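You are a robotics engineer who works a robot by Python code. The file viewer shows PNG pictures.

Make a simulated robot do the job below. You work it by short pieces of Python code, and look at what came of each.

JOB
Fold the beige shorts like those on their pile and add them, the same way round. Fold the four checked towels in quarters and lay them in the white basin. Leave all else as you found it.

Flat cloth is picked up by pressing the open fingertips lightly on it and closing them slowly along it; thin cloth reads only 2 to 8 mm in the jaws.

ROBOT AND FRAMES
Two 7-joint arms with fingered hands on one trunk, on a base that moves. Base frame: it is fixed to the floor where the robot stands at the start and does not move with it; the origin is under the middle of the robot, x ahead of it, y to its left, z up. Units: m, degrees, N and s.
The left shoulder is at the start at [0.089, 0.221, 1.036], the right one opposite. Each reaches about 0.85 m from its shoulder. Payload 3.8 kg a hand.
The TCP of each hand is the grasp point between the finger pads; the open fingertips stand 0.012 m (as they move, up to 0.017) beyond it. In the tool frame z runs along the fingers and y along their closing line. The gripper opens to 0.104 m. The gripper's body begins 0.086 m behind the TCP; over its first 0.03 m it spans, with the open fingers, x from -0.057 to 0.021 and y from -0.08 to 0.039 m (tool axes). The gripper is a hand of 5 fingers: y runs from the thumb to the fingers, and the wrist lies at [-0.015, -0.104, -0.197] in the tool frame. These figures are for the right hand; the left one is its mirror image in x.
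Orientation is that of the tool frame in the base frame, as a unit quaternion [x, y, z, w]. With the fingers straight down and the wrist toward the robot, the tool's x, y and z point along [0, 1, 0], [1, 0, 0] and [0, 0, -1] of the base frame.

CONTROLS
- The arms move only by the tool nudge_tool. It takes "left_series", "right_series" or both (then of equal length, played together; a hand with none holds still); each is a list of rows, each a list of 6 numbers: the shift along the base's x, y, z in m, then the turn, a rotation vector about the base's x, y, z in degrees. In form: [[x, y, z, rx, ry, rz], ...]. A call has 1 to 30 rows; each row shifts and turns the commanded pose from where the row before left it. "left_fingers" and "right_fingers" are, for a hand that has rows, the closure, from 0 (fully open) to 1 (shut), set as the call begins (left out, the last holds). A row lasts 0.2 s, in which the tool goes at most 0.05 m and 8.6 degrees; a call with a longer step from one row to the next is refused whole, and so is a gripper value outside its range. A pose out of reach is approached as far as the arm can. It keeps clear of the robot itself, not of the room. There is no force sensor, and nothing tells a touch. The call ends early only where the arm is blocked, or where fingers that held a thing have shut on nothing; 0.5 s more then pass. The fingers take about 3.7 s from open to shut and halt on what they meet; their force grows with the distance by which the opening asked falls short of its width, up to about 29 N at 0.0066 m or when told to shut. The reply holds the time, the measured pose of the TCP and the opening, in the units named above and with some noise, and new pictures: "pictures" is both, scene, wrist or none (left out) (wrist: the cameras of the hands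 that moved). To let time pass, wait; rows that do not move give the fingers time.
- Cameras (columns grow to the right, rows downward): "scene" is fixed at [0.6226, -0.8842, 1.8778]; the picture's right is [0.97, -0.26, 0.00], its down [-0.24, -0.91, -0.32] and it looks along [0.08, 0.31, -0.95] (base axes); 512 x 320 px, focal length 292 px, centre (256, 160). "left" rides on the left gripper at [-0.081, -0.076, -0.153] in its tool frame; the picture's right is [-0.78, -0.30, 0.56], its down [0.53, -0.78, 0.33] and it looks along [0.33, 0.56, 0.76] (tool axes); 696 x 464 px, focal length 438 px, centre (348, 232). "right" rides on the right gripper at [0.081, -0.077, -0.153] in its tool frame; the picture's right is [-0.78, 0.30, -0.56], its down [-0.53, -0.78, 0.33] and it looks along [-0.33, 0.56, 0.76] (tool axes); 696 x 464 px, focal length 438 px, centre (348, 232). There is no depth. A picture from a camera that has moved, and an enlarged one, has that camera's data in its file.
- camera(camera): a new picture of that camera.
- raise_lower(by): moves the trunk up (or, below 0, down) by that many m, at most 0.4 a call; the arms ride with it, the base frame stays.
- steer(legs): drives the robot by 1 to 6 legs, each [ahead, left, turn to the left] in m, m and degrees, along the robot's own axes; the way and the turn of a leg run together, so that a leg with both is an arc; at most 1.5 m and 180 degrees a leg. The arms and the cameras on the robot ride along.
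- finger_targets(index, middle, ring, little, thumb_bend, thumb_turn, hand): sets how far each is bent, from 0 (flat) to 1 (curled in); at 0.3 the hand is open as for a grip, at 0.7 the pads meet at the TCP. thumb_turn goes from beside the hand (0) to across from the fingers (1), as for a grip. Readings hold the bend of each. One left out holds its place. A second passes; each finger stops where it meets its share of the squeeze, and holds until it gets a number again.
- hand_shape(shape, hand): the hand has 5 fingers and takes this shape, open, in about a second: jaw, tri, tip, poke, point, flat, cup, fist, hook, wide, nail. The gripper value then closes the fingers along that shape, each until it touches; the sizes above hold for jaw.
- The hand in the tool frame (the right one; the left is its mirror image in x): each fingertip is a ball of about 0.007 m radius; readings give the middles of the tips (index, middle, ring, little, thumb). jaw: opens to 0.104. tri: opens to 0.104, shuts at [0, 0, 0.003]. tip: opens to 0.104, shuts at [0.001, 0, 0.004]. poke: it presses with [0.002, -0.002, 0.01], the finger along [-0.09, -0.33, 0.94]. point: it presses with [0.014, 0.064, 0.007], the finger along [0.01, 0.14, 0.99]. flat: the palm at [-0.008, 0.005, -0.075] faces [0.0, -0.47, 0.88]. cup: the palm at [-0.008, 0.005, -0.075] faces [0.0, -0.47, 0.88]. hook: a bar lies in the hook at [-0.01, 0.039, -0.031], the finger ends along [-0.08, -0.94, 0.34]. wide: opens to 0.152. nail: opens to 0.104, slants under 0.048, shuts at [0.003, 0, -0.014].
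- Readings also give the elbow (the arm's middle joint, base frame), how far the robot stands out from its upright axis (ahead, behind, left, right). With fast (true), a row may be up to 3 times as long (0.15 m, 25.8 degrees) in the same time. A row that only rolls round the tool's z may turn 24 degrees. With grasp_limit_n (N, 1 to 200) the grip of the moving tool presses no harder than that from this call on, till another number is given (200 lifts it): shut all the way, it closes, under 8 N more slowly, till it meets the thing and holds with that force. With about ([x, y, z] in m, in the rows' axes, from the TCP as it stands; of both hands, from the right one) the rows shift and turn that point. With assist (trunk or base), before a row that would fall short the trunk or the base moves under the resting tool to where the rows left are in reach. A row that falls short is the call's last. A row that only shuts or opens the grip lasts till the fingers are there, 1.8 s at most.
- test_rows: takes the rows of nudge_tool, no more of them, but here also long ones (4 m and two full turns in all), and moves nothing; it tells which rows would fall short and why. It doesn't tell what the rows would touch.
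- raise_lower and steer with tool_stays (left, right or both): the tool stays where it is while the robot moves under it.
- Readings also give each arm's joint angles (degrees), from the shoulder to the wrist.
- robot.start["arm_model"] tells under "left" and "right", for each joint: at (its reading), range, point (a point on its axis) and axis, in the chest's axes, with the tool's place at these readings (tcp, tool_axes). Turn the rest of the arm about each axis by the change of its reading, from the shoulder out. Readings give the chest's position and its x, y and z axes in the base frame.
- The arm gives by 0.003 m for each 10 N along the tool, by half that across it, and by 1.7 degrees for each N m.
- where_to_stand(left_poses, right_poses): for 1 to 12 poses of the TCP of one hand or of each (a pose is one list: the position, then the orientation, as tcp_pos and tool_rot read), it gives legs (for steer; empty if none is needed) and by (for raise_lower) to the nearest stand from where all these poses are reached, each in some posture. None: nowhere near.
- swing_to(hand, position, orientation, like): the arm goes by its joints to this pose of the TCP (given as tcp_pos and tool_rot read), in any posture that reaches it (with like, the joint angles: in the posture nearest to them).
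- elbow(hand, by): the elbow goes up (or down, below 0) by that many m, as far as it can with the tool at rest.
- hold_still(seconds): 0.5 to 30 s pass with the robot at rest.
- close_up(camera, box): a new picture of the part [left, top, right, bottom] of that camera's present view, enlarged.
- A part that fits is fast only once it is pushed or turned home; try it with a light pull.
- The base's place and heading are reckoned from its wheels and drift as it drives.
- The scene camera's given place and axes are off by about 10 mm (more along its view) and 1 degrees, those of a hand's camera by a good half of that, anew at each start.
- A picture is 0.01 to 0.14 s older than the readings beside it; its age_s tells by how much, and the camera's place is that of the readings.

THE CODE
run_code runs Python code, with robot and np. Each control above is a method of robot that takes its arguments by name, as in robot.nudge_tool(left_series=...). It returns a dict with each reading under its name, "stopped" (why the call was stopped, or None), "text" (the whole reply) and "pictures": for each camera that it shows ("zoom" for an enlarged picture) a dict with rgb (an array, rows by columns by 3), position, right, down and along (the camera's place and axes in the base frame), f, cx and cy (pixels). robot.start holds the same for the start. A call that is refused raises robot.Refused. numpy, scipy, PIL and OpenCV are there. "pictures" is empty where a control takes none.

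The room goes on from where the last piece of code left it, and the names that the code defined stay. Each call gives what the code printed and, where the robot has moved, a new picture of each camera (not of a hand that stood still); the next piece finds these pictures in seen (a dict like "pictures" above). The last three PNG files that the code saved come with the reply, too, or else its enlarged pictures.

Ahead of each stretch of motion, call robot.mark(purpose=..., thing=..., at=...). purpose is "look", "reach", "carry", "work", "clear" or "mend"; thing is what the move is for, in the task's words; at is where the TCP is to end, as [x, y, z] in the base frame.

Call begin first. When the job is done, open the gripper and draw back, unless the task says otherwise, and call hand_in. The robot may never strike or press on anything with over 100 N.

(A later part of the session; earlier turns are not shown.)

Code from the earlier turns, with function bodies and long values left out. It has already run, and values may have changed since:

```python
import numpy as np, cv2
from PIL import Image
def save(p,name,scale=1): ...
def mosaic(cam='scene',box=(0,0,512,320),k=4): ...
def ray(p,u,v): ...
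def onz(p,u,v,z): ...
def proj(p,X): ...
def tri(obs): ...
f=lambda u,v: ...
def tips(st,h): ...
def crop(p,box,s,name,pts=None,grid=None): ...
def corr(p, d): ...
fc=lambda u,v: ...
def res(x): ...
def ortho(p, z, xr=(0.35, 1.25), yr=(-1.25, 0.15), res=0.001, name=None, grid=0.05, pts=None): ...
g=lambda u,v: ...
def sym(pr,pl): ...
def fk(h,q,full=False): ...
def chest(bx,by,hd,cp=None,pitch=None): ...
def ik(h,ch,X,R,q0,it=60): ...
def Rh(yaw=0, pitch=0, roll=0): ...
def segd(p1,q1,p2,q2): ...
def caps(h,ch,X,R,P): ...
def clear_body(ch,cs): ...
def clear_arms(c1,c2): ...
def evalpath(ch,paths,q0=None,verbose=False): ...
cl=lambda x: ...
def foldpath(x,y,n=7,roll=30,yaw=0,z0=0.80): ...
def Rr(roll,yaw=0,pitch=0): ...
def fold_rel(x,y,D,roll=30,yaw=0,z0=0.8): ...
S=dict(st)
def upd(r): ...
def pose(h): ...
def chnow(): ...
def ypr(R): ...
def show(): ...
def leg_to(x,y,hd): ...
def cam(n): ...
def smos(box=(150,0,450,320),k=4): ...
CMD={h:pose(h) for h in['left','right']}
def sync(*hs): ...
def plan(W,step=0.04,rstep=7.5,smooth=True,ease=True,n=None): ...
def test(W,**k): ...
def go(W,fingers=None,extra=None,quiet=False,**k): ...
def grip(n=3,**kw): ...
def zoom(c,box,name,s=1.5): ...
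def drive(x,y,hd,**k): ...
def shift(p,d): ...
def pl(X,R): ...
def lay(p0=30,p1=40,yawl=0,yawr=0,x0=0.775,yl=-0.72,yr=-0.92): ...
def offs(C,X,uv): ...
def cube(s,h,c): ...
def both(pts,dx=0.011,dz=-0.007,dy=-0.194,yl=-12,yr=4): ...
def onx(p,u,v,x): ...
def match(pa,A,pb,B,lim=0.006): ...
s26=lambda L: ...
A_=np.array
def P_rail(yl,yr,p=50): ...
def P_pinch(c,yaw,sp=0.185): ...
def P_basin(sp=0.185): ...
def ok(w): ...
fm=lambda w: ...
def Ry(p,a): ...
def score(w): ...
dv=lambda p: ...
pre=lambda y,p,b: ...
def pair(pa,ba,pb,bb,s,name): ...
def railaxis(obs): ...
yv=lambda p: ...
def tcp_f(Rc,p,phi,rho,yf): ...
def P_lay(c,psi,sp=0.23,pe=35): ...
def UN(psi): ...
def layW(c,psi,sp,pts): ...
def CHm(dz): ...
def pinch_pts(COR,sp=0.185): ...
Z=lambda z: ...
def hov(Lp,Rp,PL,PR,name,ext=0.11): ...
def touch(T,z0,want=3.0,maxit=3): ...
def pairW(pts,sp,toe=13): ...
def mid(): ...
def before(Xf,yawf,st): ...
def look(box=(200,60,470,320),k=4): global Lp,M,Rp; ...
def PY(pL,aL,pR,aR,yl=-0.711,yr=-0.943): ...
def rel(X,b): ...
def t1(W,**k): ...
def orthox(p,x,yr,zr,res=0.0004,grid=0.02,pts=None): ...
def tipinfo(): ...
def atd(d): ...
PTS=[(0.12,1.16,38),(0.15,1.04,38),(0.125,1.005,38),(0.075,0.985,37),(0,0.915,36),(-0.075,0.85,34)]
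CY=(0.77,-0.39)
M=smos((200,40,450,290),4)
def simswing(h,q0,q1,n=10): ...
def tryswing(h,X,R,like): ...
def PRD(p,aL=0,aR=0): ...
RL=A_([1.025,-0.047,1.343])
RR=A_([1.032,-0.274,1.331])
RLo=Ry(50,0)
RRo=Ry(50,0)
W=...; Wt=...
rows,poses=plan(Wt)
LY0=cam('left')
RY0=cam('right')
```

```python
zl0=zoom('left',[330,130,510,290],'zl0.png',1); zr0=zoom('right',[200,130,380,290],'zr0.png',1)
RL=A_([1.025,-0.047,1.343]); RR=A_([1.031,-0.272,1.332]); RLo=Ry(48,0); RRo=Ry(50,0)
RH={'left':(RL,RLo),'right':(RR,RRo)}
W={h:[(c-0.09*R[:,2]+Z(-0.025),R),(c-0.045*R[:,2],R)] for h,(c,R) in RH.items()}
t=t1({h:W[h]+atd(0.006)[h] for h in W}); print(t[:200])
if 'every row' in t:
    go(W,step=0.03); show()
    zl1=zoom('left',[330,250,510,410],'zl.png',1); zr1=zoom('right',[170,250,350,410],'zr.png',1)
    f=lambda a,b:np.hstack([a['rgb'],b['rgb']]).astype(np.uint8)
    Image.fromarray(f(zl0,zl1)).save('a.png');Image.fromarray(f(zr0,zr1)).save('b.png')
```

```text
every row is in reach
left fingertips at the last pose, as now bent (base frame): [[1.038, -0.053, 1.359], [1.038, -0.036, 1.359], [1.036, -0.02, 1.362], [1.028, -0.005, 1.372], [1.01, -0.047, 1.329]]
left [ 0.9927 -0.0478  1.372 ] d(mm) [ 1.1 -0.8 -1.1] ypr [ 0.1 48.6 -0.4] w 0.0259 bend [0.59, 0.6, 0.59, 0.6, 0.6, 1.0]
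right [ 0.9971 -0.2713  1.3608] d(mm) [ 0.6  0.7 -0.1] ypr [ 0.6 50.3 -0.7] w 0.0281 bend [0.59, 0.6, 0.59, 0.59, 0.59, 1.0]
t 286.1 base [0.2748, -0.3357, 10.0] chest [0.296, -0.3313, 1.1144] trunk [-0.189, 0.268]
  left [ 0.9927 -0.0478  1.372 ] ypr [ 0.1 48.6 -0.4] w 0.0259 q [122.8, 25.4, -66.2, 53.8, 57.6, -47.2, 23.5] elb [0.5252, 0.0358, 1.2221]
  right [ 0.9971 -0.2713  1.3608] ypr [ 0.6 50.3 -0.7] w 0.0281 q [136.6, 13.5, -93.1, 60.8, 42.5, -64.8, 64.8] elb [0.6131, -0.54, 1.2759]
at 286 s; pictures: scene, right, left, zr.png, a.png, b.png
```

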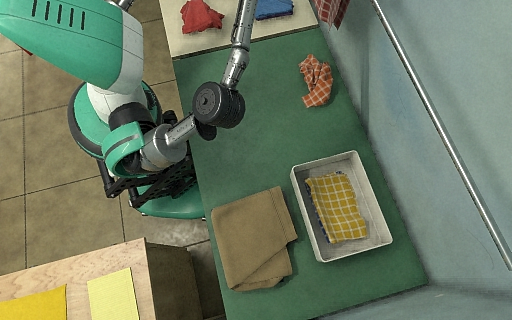

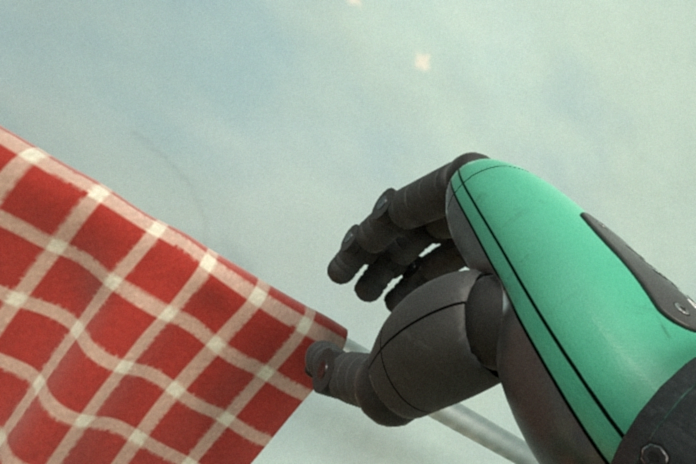

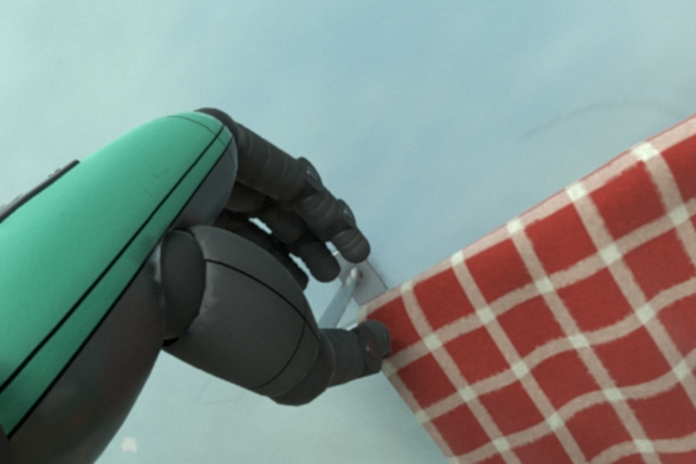

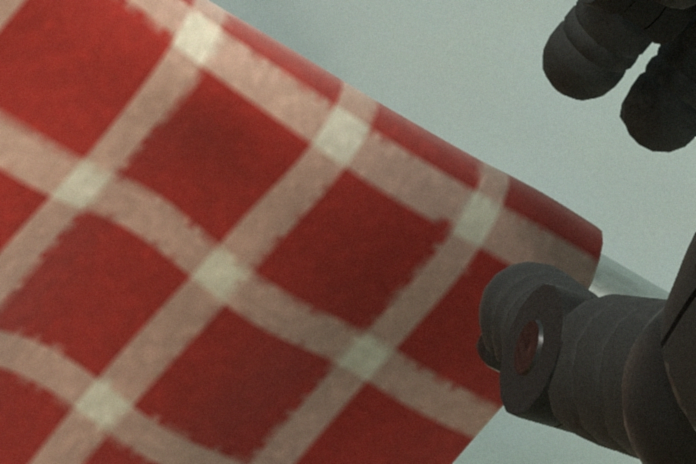

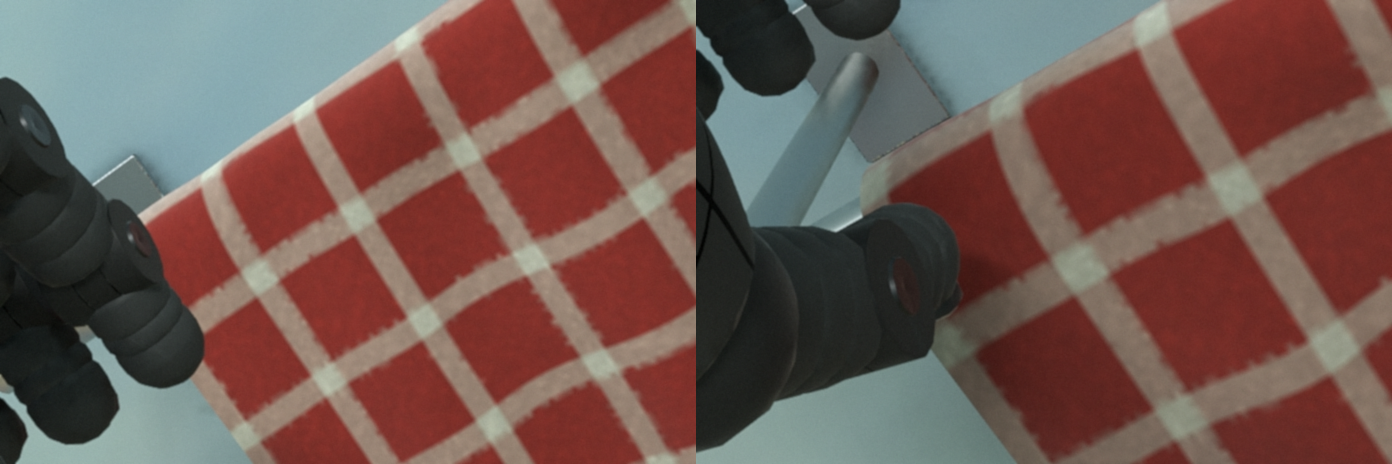

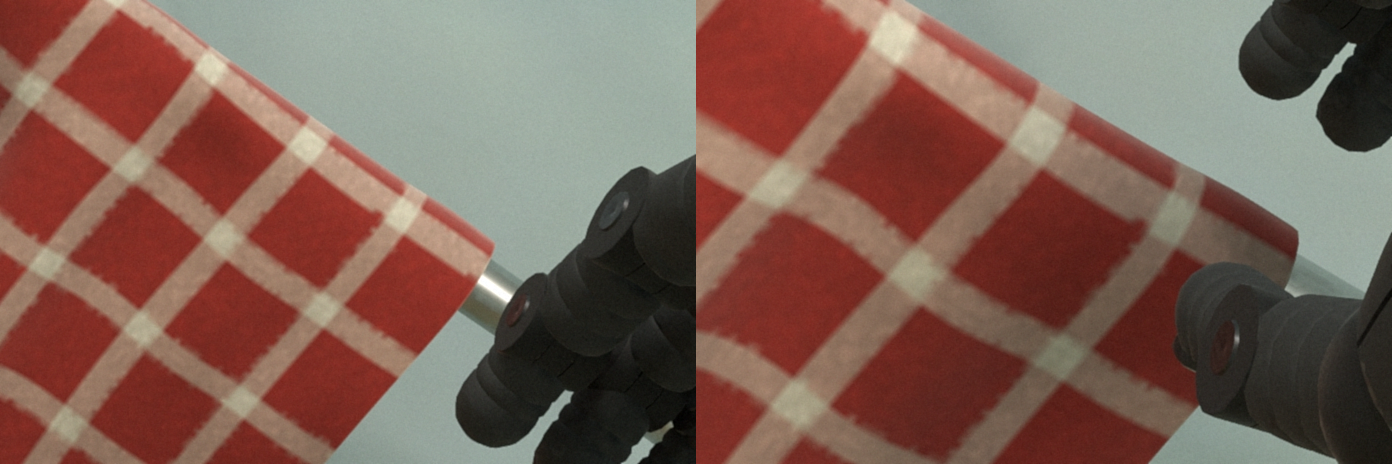

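```python
for n,a,b in[('top2',(213,175),(1007-696,103)),('2nd2',(260,276),(1080-696,268)),('top3',(303,111),(1153-696,25)),('2nd3',(357,215),(1236-696,188)),('3rd3',(425,320),(1335-696,346)),('3rd2',(331,380),(1185-696,417))]:
    X,e=tri([(zl0,*a),(zl1,*b)]); print('L',n,X.round(4),e)
for n,a,b in[('top10',(402,215),(479,217)),('top9',(311,145),(342,138)),('top8',(211,70),(198,38)),('2nd10',(321,308),(365,358)),('2nd9',(222,239),(220,273)),('2nd8',(133,163),(80,185)),('corner',(493,244),(601,232))]:
    X,e=tri([(zr0,*a),(zr1,*b)]); print('R',n,X.round(4),e)
for x in(1.02,1.03): print(x,'sil L',onx(zl1,320,84,x).round(4),onx(zl0,215,166,x).round(4),'sil R',onx(zr1,505,172,x).round(4),onx(zr0,425,192,x).round(4),'rail',onx(zr0,493,259,x).round(4),onx(zr0,459,312,x).round(4))
print('Ledge',onx(zl1,166,172,1.025).round(4))
```

```text
L top2 [ 1.0286 -0.0563  1.3533] [0.0004 0.0004]
L 2nd2 [ 1.015  -0.0549  1.3277] [0.0001 0.0001]
L top3 [ 1.0228 -0.0849  1.3538] [0.0005 0.0005]
L 2nd3 [ 1.0157 -0.0825  1.3273] [0.0003 0.0003]
L 3rd3 [ 1.0138 -0.0816  1.2981] [0.0001 0.0001]
L 3rd2 [ 1.015  -0.0543  1.297 ] [0.0002 0.0002]
R top10 [ 1.024  -0.2703  1.3387] [0.0014 0.0014]
R top9 [ 1.023  -0.2424  1.3393] [0.0008 0.0008]
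R top8 [ 1.0288 -0.2143  1.3395] [0.0011 0.0011]
R 2nd10 [ 1.0195 -0.2671  1.3092] [0.0012 0.0012]
R 2nd9 [ 1.0236 -0.2389  1.3087] [0.0012 0.0012]
R 2nd8 [ 1.0219 -0.2121  1.3118] [0.0008 0.0008]
R corner [ 1.0314 -0.2946  1.3455] [0.0014 0.0014]
1.02 sil L [ 1.02   -0.0626  1.3577] [ 1.02   -0.0601  1.3552] sil R [ 1.02   -0.2685  1.35  ] [ 1.02   -0.2698  1.3459] rail [ 1.02   -0.2932  1.3423] [ 1.02   -0.2944  1.3267]
1.03 sil L [ 1.03   -0.0596  1.3549] [ 1.03   -0.0573  1.3548] sil R [ 1.03   -0.2726  1.3472] [ 1.03   -0.2716  1.3451] rail [ 1.03   -0.2958  1.3414] [ 1.03   -0.297   1.3253]
Ledge [ 1.025  -0.0293  1.3567]
at 286 s; pictures: none, as the robot has not moved
```

```python
RL=A_([1.0245,-0.051,1.3432]); RR=A_([1.031,-0.2725,1.334])
RH={'left':(RL,RLo),'right':(RR,RRo)}
W={h:[(Rc-0.025*R[:,2],R),(Rc-0.0112*R[:,2],R)] for h,(Rc,R) in RH.items()}
go(W,step=0.012); tipinfo()
zl=zoom('left',[270,200,470,400],'zl.png',1); zr=zoom('right',[226,200,426,400],'zr.png',1)
```

```text
left [ 1.0171 -0.0511  1.3501] d(mm) [ 0.9 -0.1 -0.6] ypr [ 0.4 48.6 -0.7] w 0.0259 bend [0.59, 0.6, 0.59, 0.6, 0.6, 1.0]
right [ 1.0226 -0.2707  1.3412] d(mm) [0.2 1.8 0. ] ypr [ 0.6 50.3 -0.6] w 0.0281 bend [0.59, 0.6, 0.59, 0.59, 0.59, 1.0]
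left tips y,z mm [(20.5, -6.4), (20.7, -6.3), (21.0, -9.9), (-20.9, -7.3)] defl y,z 0.2 1.1
right tips y,z mm [(21.6, -8.0), (21.3, -7.2), (21.7, -10.4), (-21.7, -8.3)] defl y,z 0.1 0.1
at 288 s; pictures: scene, right, left, zl.png, zr.png
```

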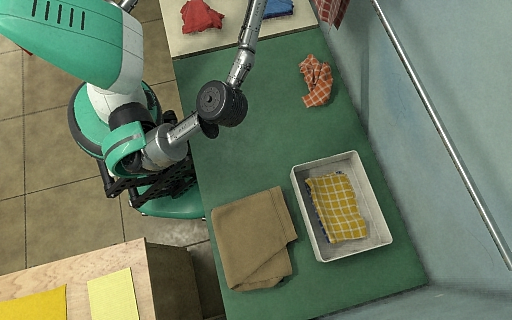

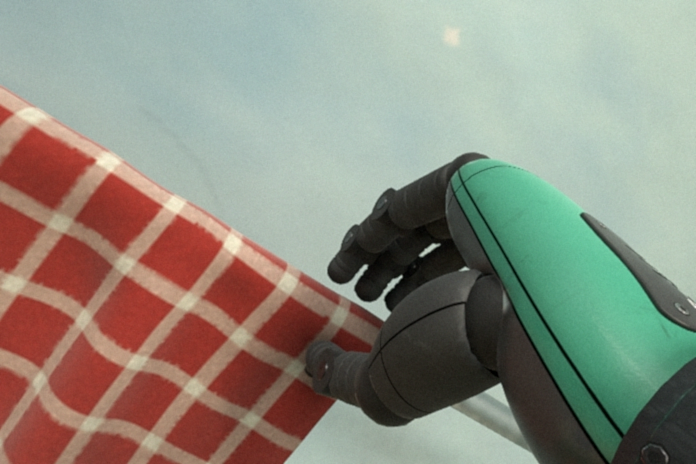

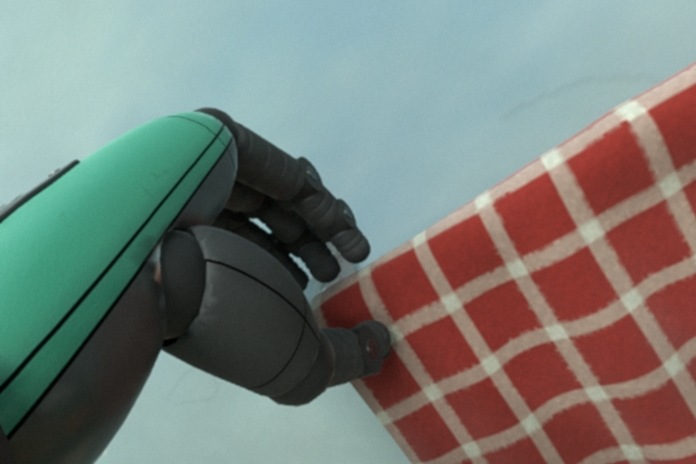

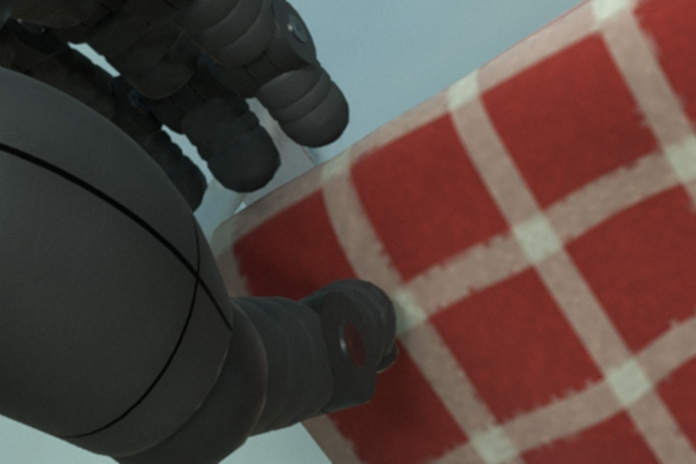

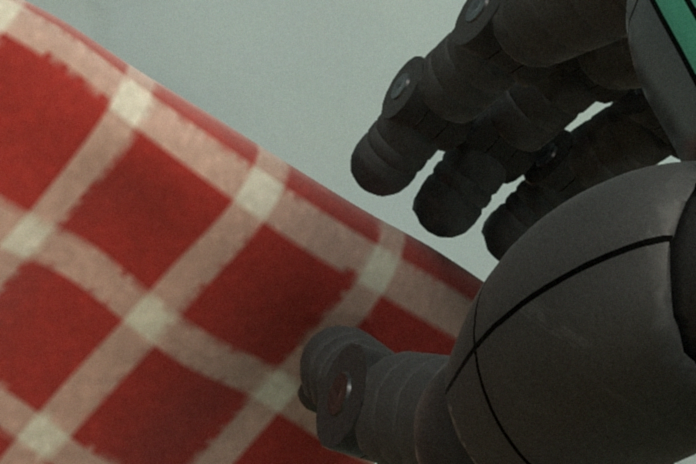

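```python
robot.mark(purpose='work',thing='red checked towel: pinch it at its middle',at=[1.005,-0.051,1.36])
grip(n=2,left=1,right=1,grasp_limit_n=8); tipinfo()
zl=zoom('left',[270,200,470,400],'zl.png',1); zr=zoom('right',[226,200,426,400],'zr.png',1)
```

```text
left [ 1.0122 -0.0517  1.3559] d(mm) [-4.  -0.7  5.2] w 0.0 bend [0.7, 0.69, 0.72, 0.72, 0.7, 1.0] t 290.0
right [ 1.0173 -0.2704  1.3465] d(mm) [-5.1  2.1  5.3] w 0.0007 bend [0.69, 0.68, 0.72, 0.71, 0.69, 1.0] t 290.0
left tips y,z mm [(8.1, -13.3), (9.0, -14.0), (2.2, -19.1), (-5.0, -13.8)] defl y,z 1.2 -6.4
right tips y,z mm [(7.5, -14.0), (9.0, -14.0), (1.7, -18.3), (-7.5, -16.8)] defl y,z 0.8 -7.3
at 292 s; pictures: scene, right, left, zl.png, zr.png
```

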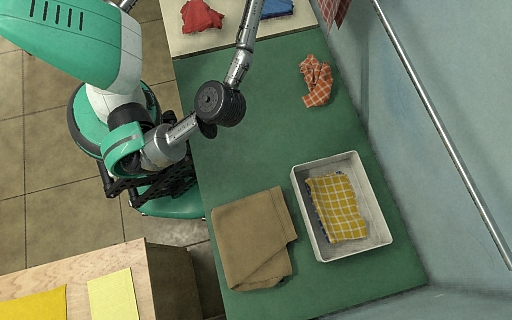

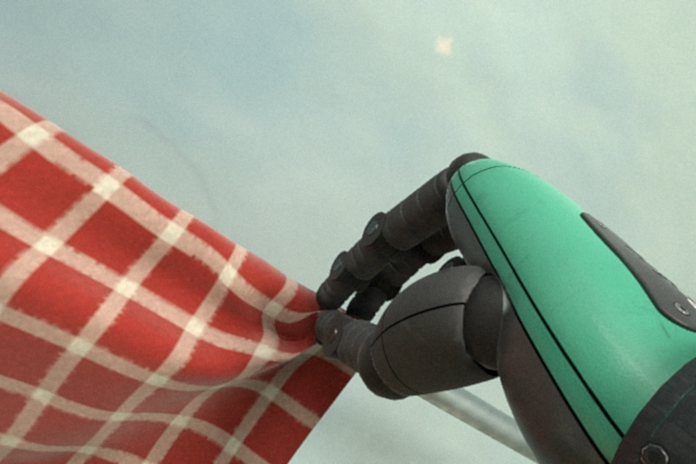

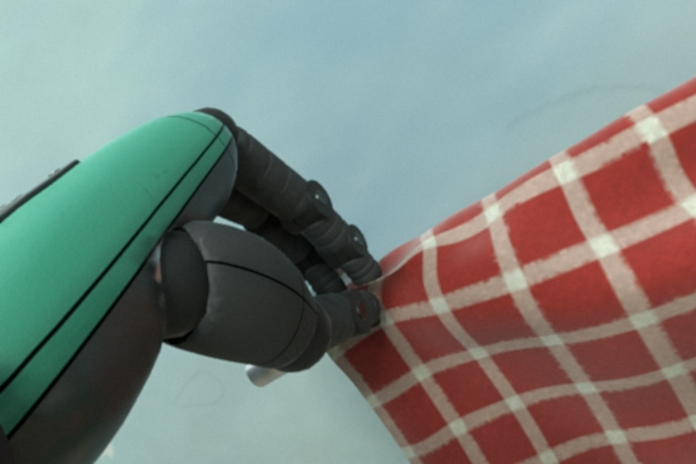

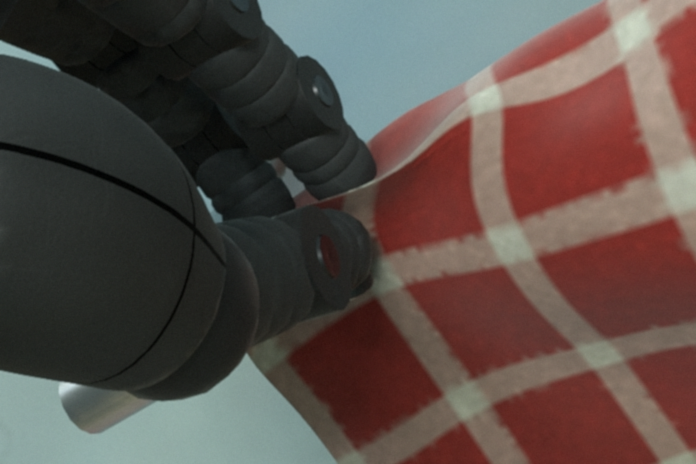

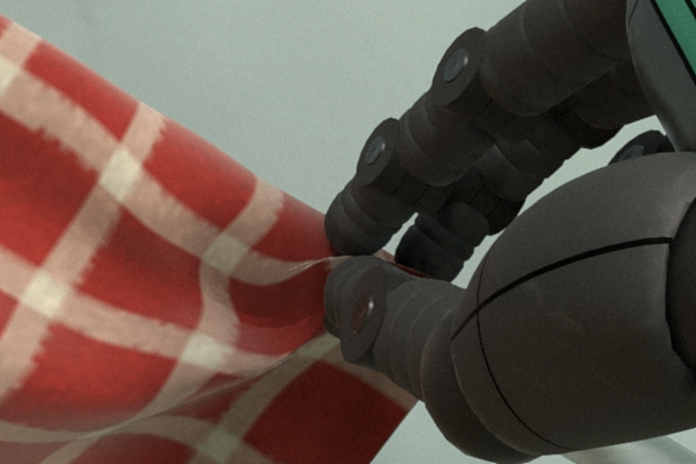

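```python
go(atd(0.026),fingers={'left':1,'right':1},extra={'grasp_limit_n':200},n=5,ease=False); tipinfo()
robot.mark(purpose='carry',thing='red checked towel off the rail',at=[0.89,-0.16,1.40])
W={'left':[(A_([0.965,-0.051,1.392]),Ry(48,0))],'right':[(A_([0.969,-0.275,1.382]),Ry(49,0))]}
print(t1(W)[:100]); go(W,step=0.02)
```

```text
left [ 1.0058 -0.0511  1.3605] d(mm) [ 0.6 -0.1 -0.1] ypr [ 0.2 48.5 -0.3] w 0.0 bend [0.68, 0.71, 0.73, 0.72, 0.72, 1.0]
right [ 1.0114 -0.2711  1.3511] d(mm) [0.3 1.4 0.4] ypr [ 0.6 50.3 -0.6] w 0.0 bend [0.68, 0.71, 0.73, 0.72, 0.71, 1.0]
left tips y,z mm [(7.4, -20.5), (5.1, -23.6), (-4.4, -27.6), (-4.3, -23.5)] defl y,z 0.3 0.5
right tips y,z mm [(7.6, -21.2), (6.0, -23.0), (-4.4, -28.5), (-3.7, -25.5)] defl y,z 0.5 -0.0
every row is in reach
left fingertips at the last pose, as now bent (base frame): [[0.974, -0.06, 1.
left [ 0.9654 -0.051   1.392 ] d(mm) [0.4 0.  0. ] ypr [-0.  48.6 -0.2] w 0.0 bend [0.68, 0.71, 0.73, 0.72, 0.72, 1.0]
right [ 0.9691 -0.2734  1.3813] d(mm) [ 0.1  1.6 -0.7] ypr [ 0.9 49.2 -0.9] w 0.0 bend [0.68, 0.71, 0.73, 0.72, 0.71, 1.0]
at 296 s; pictures: scene, right, left
```

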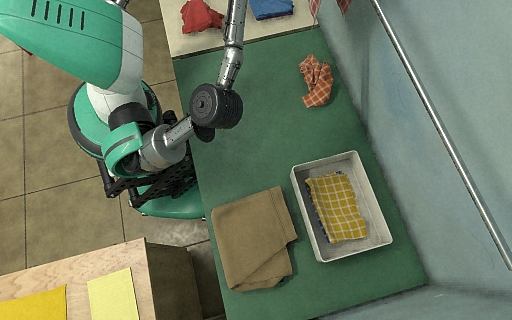

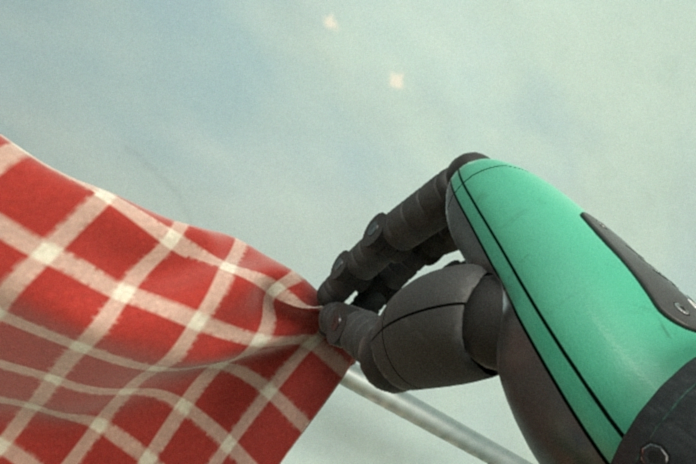

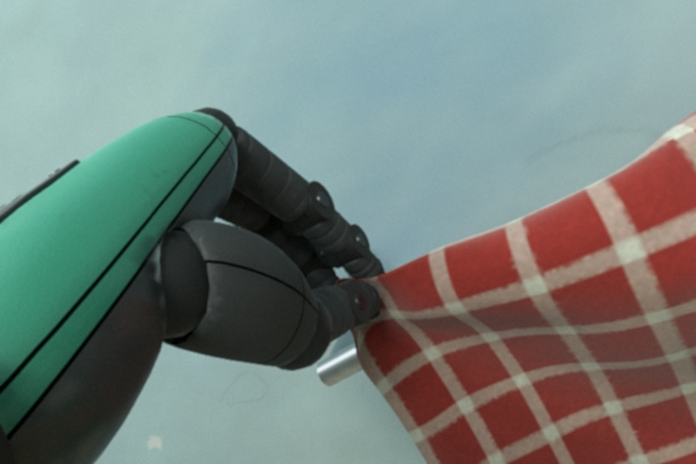

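```python
spR=0.231
W={'left':[(A_([0.885,-0.052,1.405]),Ry(48,0))],'right':[(A_([0.889,-0.281,1.396]),Ry(48,0))]}
t=t1(W); print(t[:100]); go(W,step=0.035)
robot.mark(purpose='carry',thing='red checked towel to the free part of the table',at=[0.885,-0.355,1.16])
drive(0.135,-0.355,5)
W=layW(CY,17,spR,PTS+[(-0.098,0.83,31),(-0.113,0.811,28)])
r=test(W)
```

```text
every row is in reach
left fingertips at the last pose, as now bent (base frame): [[0.894, -0.061, 1
left [ 0.886  -0.0523  1.4045] d(mm) [ 1.  -0.3 -0.5] ypr [-0.  48.6 -0.2] w 0.0 bend [0.68, 0.71, 0.73, 0.72, 0.72, 1.0]
right [ 0.8893 -0.2796  1.396 ] d(mm) [0.3 1.4 0. ] ypr [ 0.4 48.6 -0.4] w 0.0 bend [0.68, 0.71, 0.73, 0.72, 0.71, 1.0]
t 302.0 base [0.1335, -0.3548, 4.9] chest [0.1563, -0.3529, 1.1134] trunk [-0.188, 0.268]
  left [ 0.7682 -0.1276  1.4047] ypr [-5.1 48.6 -0.2] w 0.0 q [127.5, 39.8, -65.5, 79.0, 59.0, -60.2, 33.2] elb [0.371, 0.055, 1.2261]
  right [ 0.7518 -0.354   1.3963] ypr [-4.5 48.3 -0.5] w 0.0 q [145.2, 20.2, -88.4, 78.4, 49.3, -80.1, 65.5] elb [0.423, -0.6248, 1.306]
rows 21 | every row is in reach
{'err': 0.0, 'body': 0.074, 'arms': 0.022, 'elb': 69.283, 'zmin': 0.827, 'lim': 21.627}
at 303 s; pictures: scene, right, left
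```

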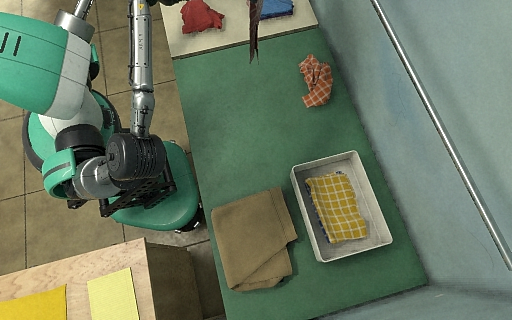

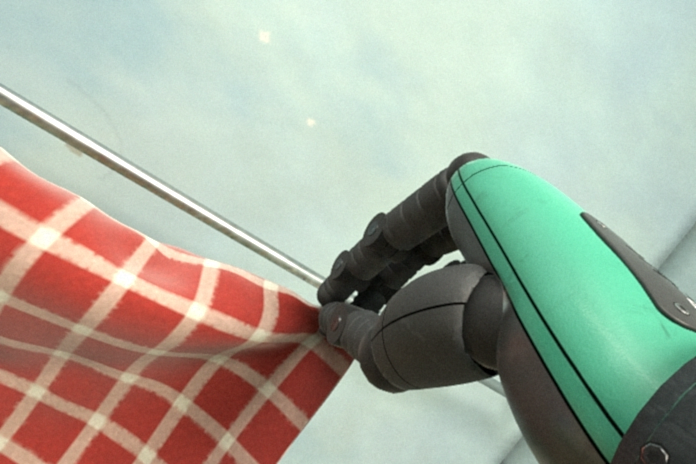

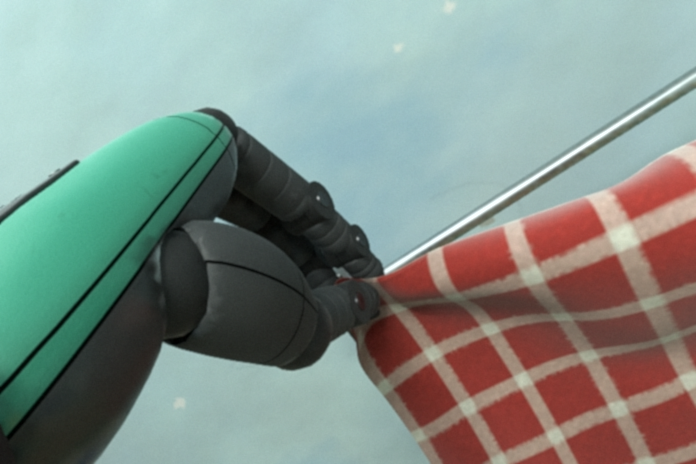

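```python
spR=0.234
robot.mark(purpose='work',thing='red checked towel: lay it down folded in half',at=[0.662,-0.423,0.811])
go(layW(CY,17,spR,PTS[:2]),step=0.04); print(S['left_elbow'],S['right_elbow'])
go(layW(CY,17,spR,PTS[2:]),step=0.03); show()
look((170,40,370,220),5)
```

```text
left [ 0.8804 -0.2343  1.0466] d(mm) [ 1.2 -0.  -0.4] ypr [16.8 38.8 -0.3] w 0.0 bend [0.68, 0.71, 0.73, 0.72, 0.72, 1.0]
right [ 0.9477 -0.4569  1.0402] d(mm) [0.  1.1 0.2] ypr [16.9 38.7 -0.1] w 0.0 bend [0.68, 0.71, 0.73, 0.72, 0.71, 1.0]
[0.4539, -0.038, 1.1218] [0.4751, -0.703, 1.1219]
left [ 0.6648 -0.3007  0.8563] d(mm) [ 0.7 -0.7 -0.7] ypr [17.4 34.4 -0.5] w 0.0 bend [0.68, 0.71, 0.73, 0.72, 0.72, 1.0]
right [ 0.7327 -0.5224  0.8504] d(mm) [0.2 1.4 0.4] ypr [17.4 34.7 -0.1] w 0.0 bend [0.68, 0.71, 0.73, 0.72, 0.71, 1.0]
t 310.6 base [0.1338, -0.3547, 4.9] chest [0.1565, -0.353, 1.1132] trunk [-0.188, 0.268]
  left [ 0.6648 -0.3007  0.8563] ypr [17.4 34.4 -0.5] w 0.0 q [87.7, 21.7, -103.4, 113.1, 3.3, -101.5, 106.9] elb [0.441, -0.024, 1.0349]
  right [ 0.7327 -0.5224  0.8504] ypr [17.4 34.7 -0.1] w 0.0 q [71.9, 72.9, -85.5, 119.0, -9.7, -34.6, 91.5] elb [0.339, -0.83, 1.053]
at 311 s; pictures: scene, right, left, m.png
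```

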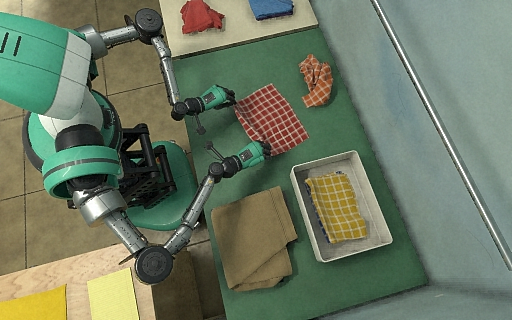

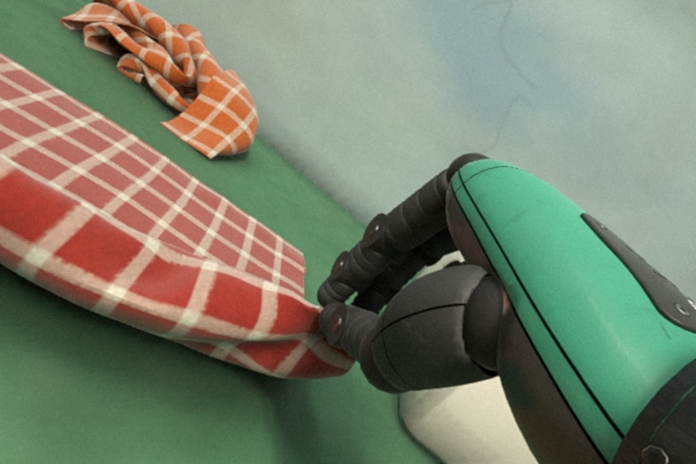

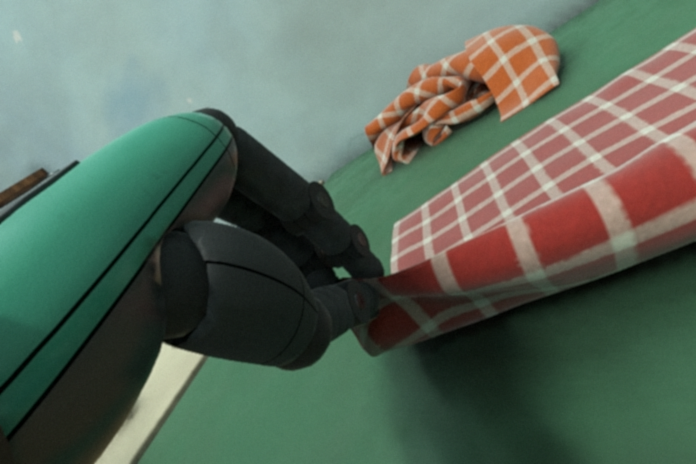

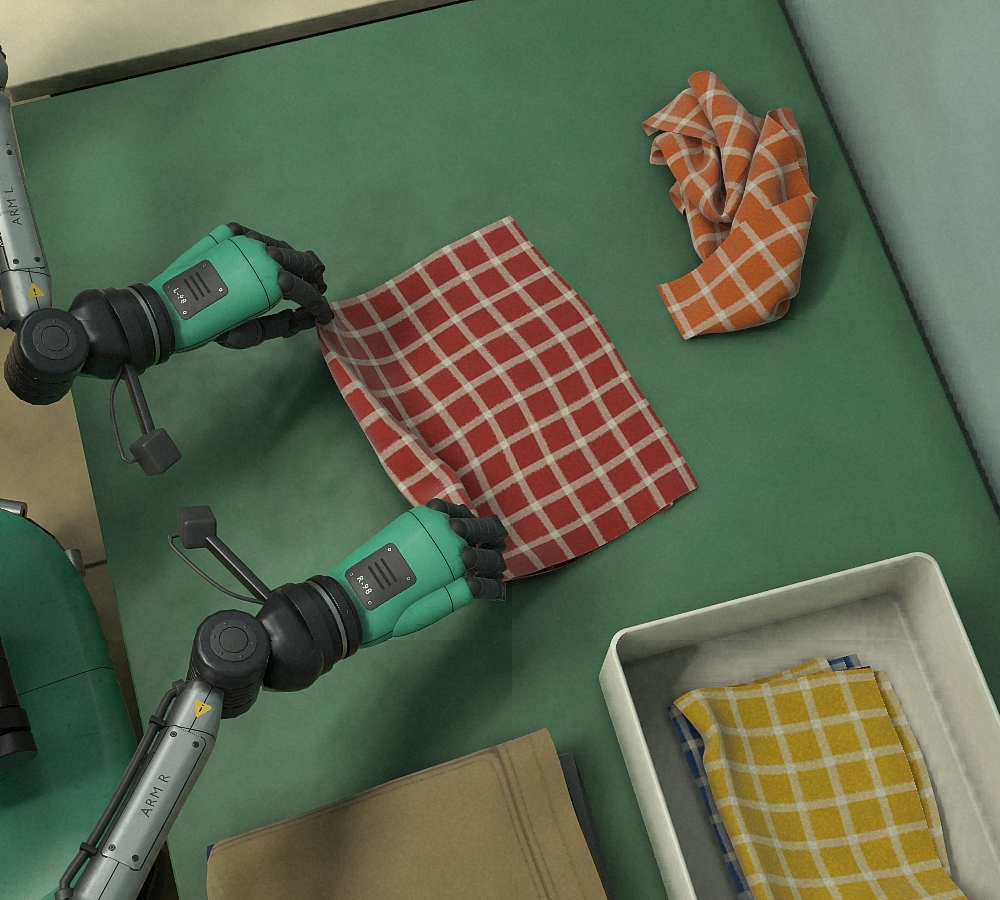

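```python
go(layW(CY,17,spR,[(-0.098,0.826,33),(-0.122,0.811,31)]),step=0.02)
look((170,40,370,220),5)
ortho(M,0.785,(0.55,1.0),(-0.65,-0.15),0.0005,grid=0.02,name='o.png')
```

```text
left [ 0.6205 -0.314   0.8182] d(mm) [ 1.4 -0.2  0.2] ypr [17.  31.7 -0.1] w 0.0 bend [0.68, 0.71, 0.73, 0.72, 0.72, 1.0]
right [ 0.6878 -0.5362  0.811 ] d(mm) [ 0.3  1.4 -0. ] ypr [17.6 31.7 -0.3] w 0.0 bend [0.68, 0.71, 0.73, 0.72, 0.71, 1.0]
at 312 s; pictures: scene, right, left, m.png, o.png
```

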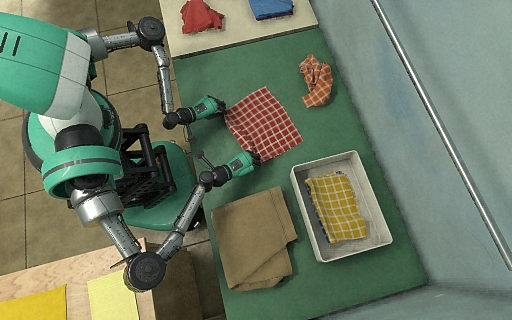

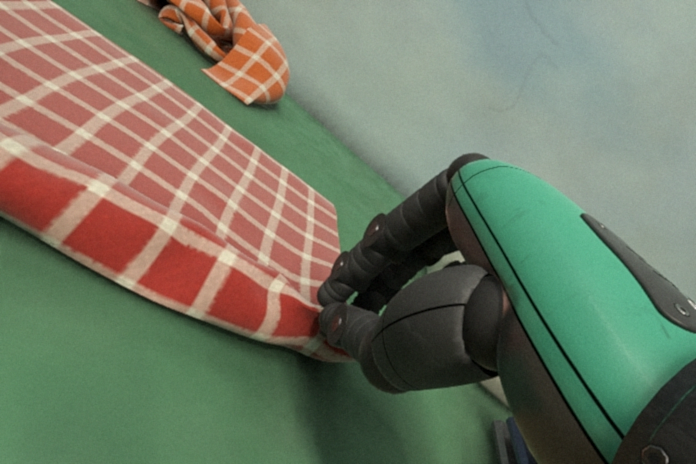

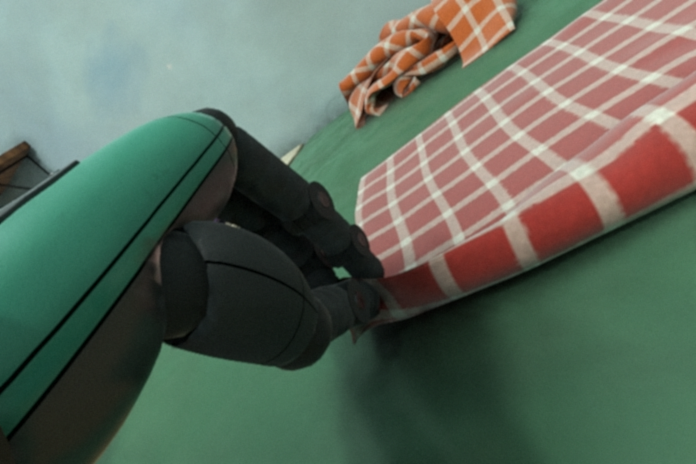

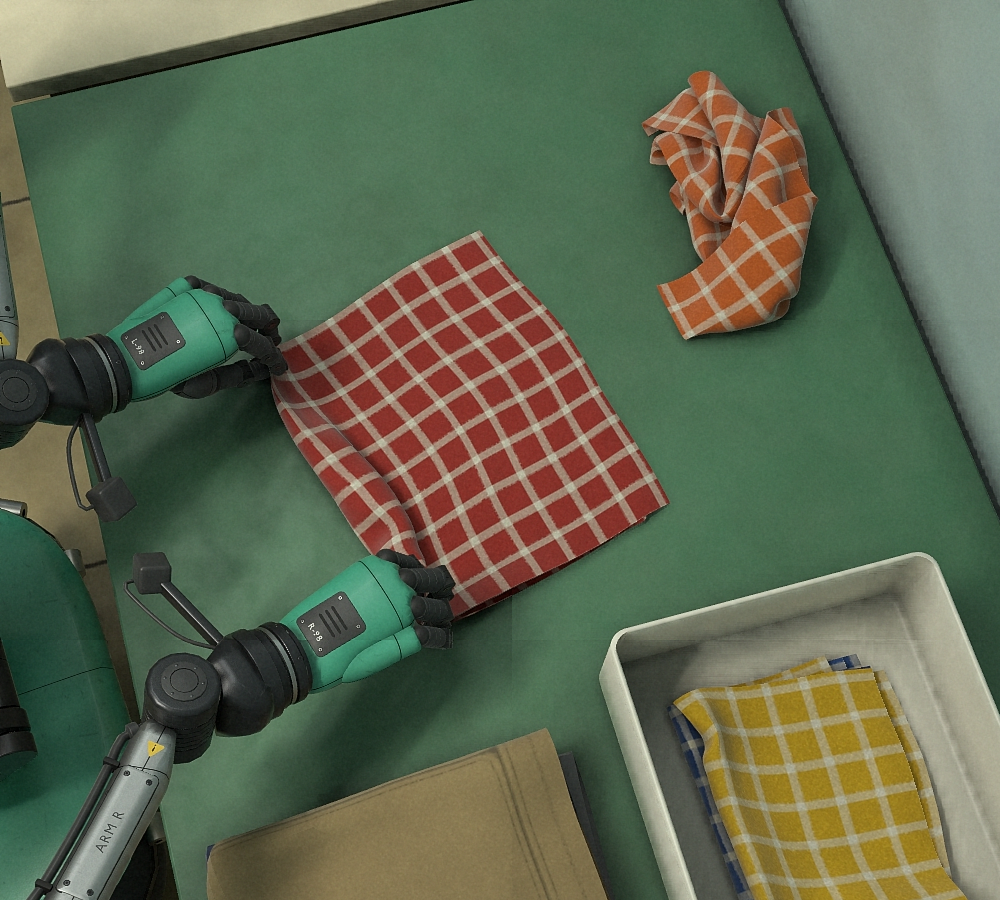

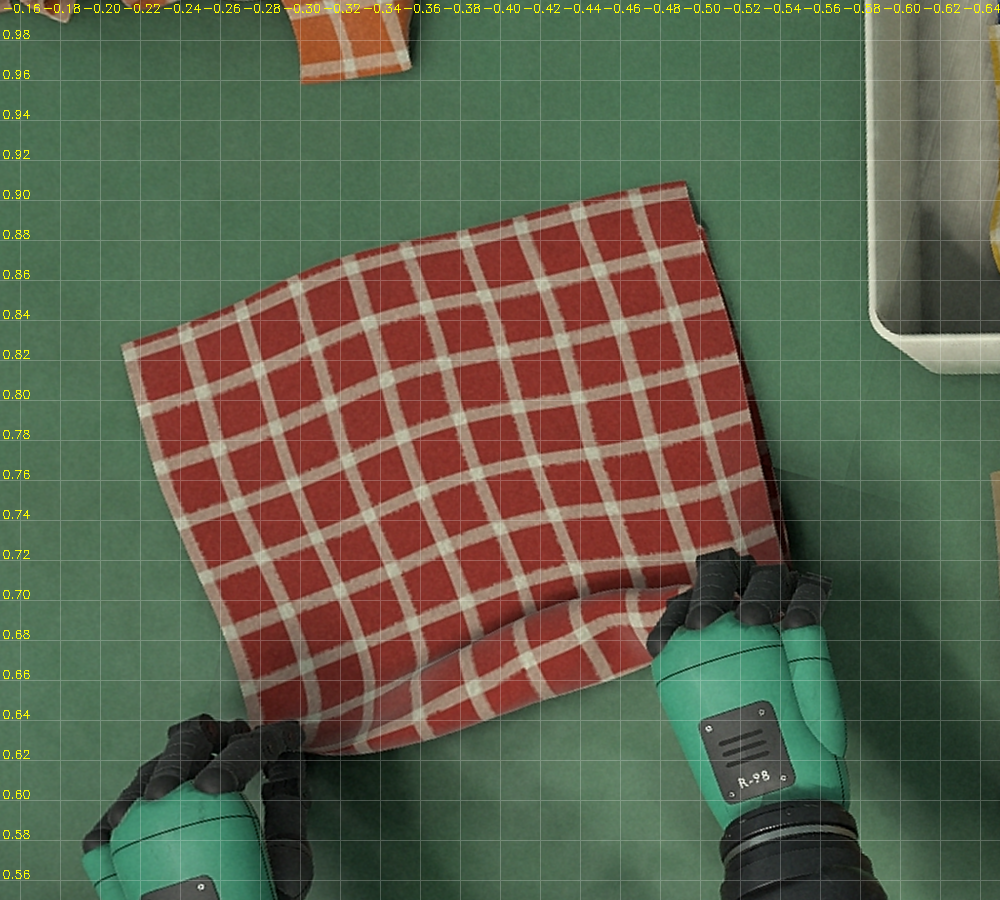

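```python
robot.mark(purpose='clear',thing='red checked towel',at=[0.66,-0.42,0.90])
grip(n=2,left=0.65,right=0.65)
go(layW(CY,17,spR,[(-0.138,0.826,24),(-0.137,0.86,15),(-0.11,0.91,8)]),step=0.025); show()
look((170,40,370,220),5)
ortho(M,0.785,(0.55,1.0),(-0.65,-0.15),0.0005,grid=0.02,name='o.png')
```

```text
left [ 0.6207 -0.3139  0.8182] d(mm) [ 1.6 -0.1  0.2] w 0.036 bend [0.56, 0.56, 0.56, 0.56, 0.57, 1.0] t 313.4
right [ 0.6881 -0.5361  0.8113] d(mm) [0.6 1.5 0.3] w 0.0379 bend [0.56, 0.56, 0.56, 0.56, 0.55, 1.0] t 313.4
left [ 0.632  -0.3107  0.9163] d(mm) [ 1.4 -0.4 -0.7] ypr [16.9  8.7 -0.1] w 0.0358 bend [0.56, 0.56, 0.56, 0.56, 0.57, 1.0]
right [ 0.6995 -0.5329  0.9089] d(mm) [ 0.5  1.1 -1.1] ypr [17.5  8.7 -0.2] w 0.0379 bend [0.56, 0.56, 0.56, 0.56, 0.55, 1.0]
t 315.7 base [0.1337, -0.3547, 4.9] chest [0.1566, -0.3529, 1.1128] trunk [-0.188, 0.268]
  left [ 0.632  -0.3107  0.9163] ypr [16.9  8.7 -0.1] w 0.0358 q [89.0, 24.0, -81.0, 115.1, 35.6, -104.0, 92.2] elb [0.4408, -0.0137, 1.053]
  right [ 0.6995 -0.5329  0.9089] ypr [17.5  8.7 -0.2] w 0.0379 q [92.7, 72.5, -84.1, 120.0, 56.2, -53.9, 45.3] elb [0.3531, -0.8279, 1.0919]
at 316 s; pictures: scene, right, left, m.png, o.png
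```

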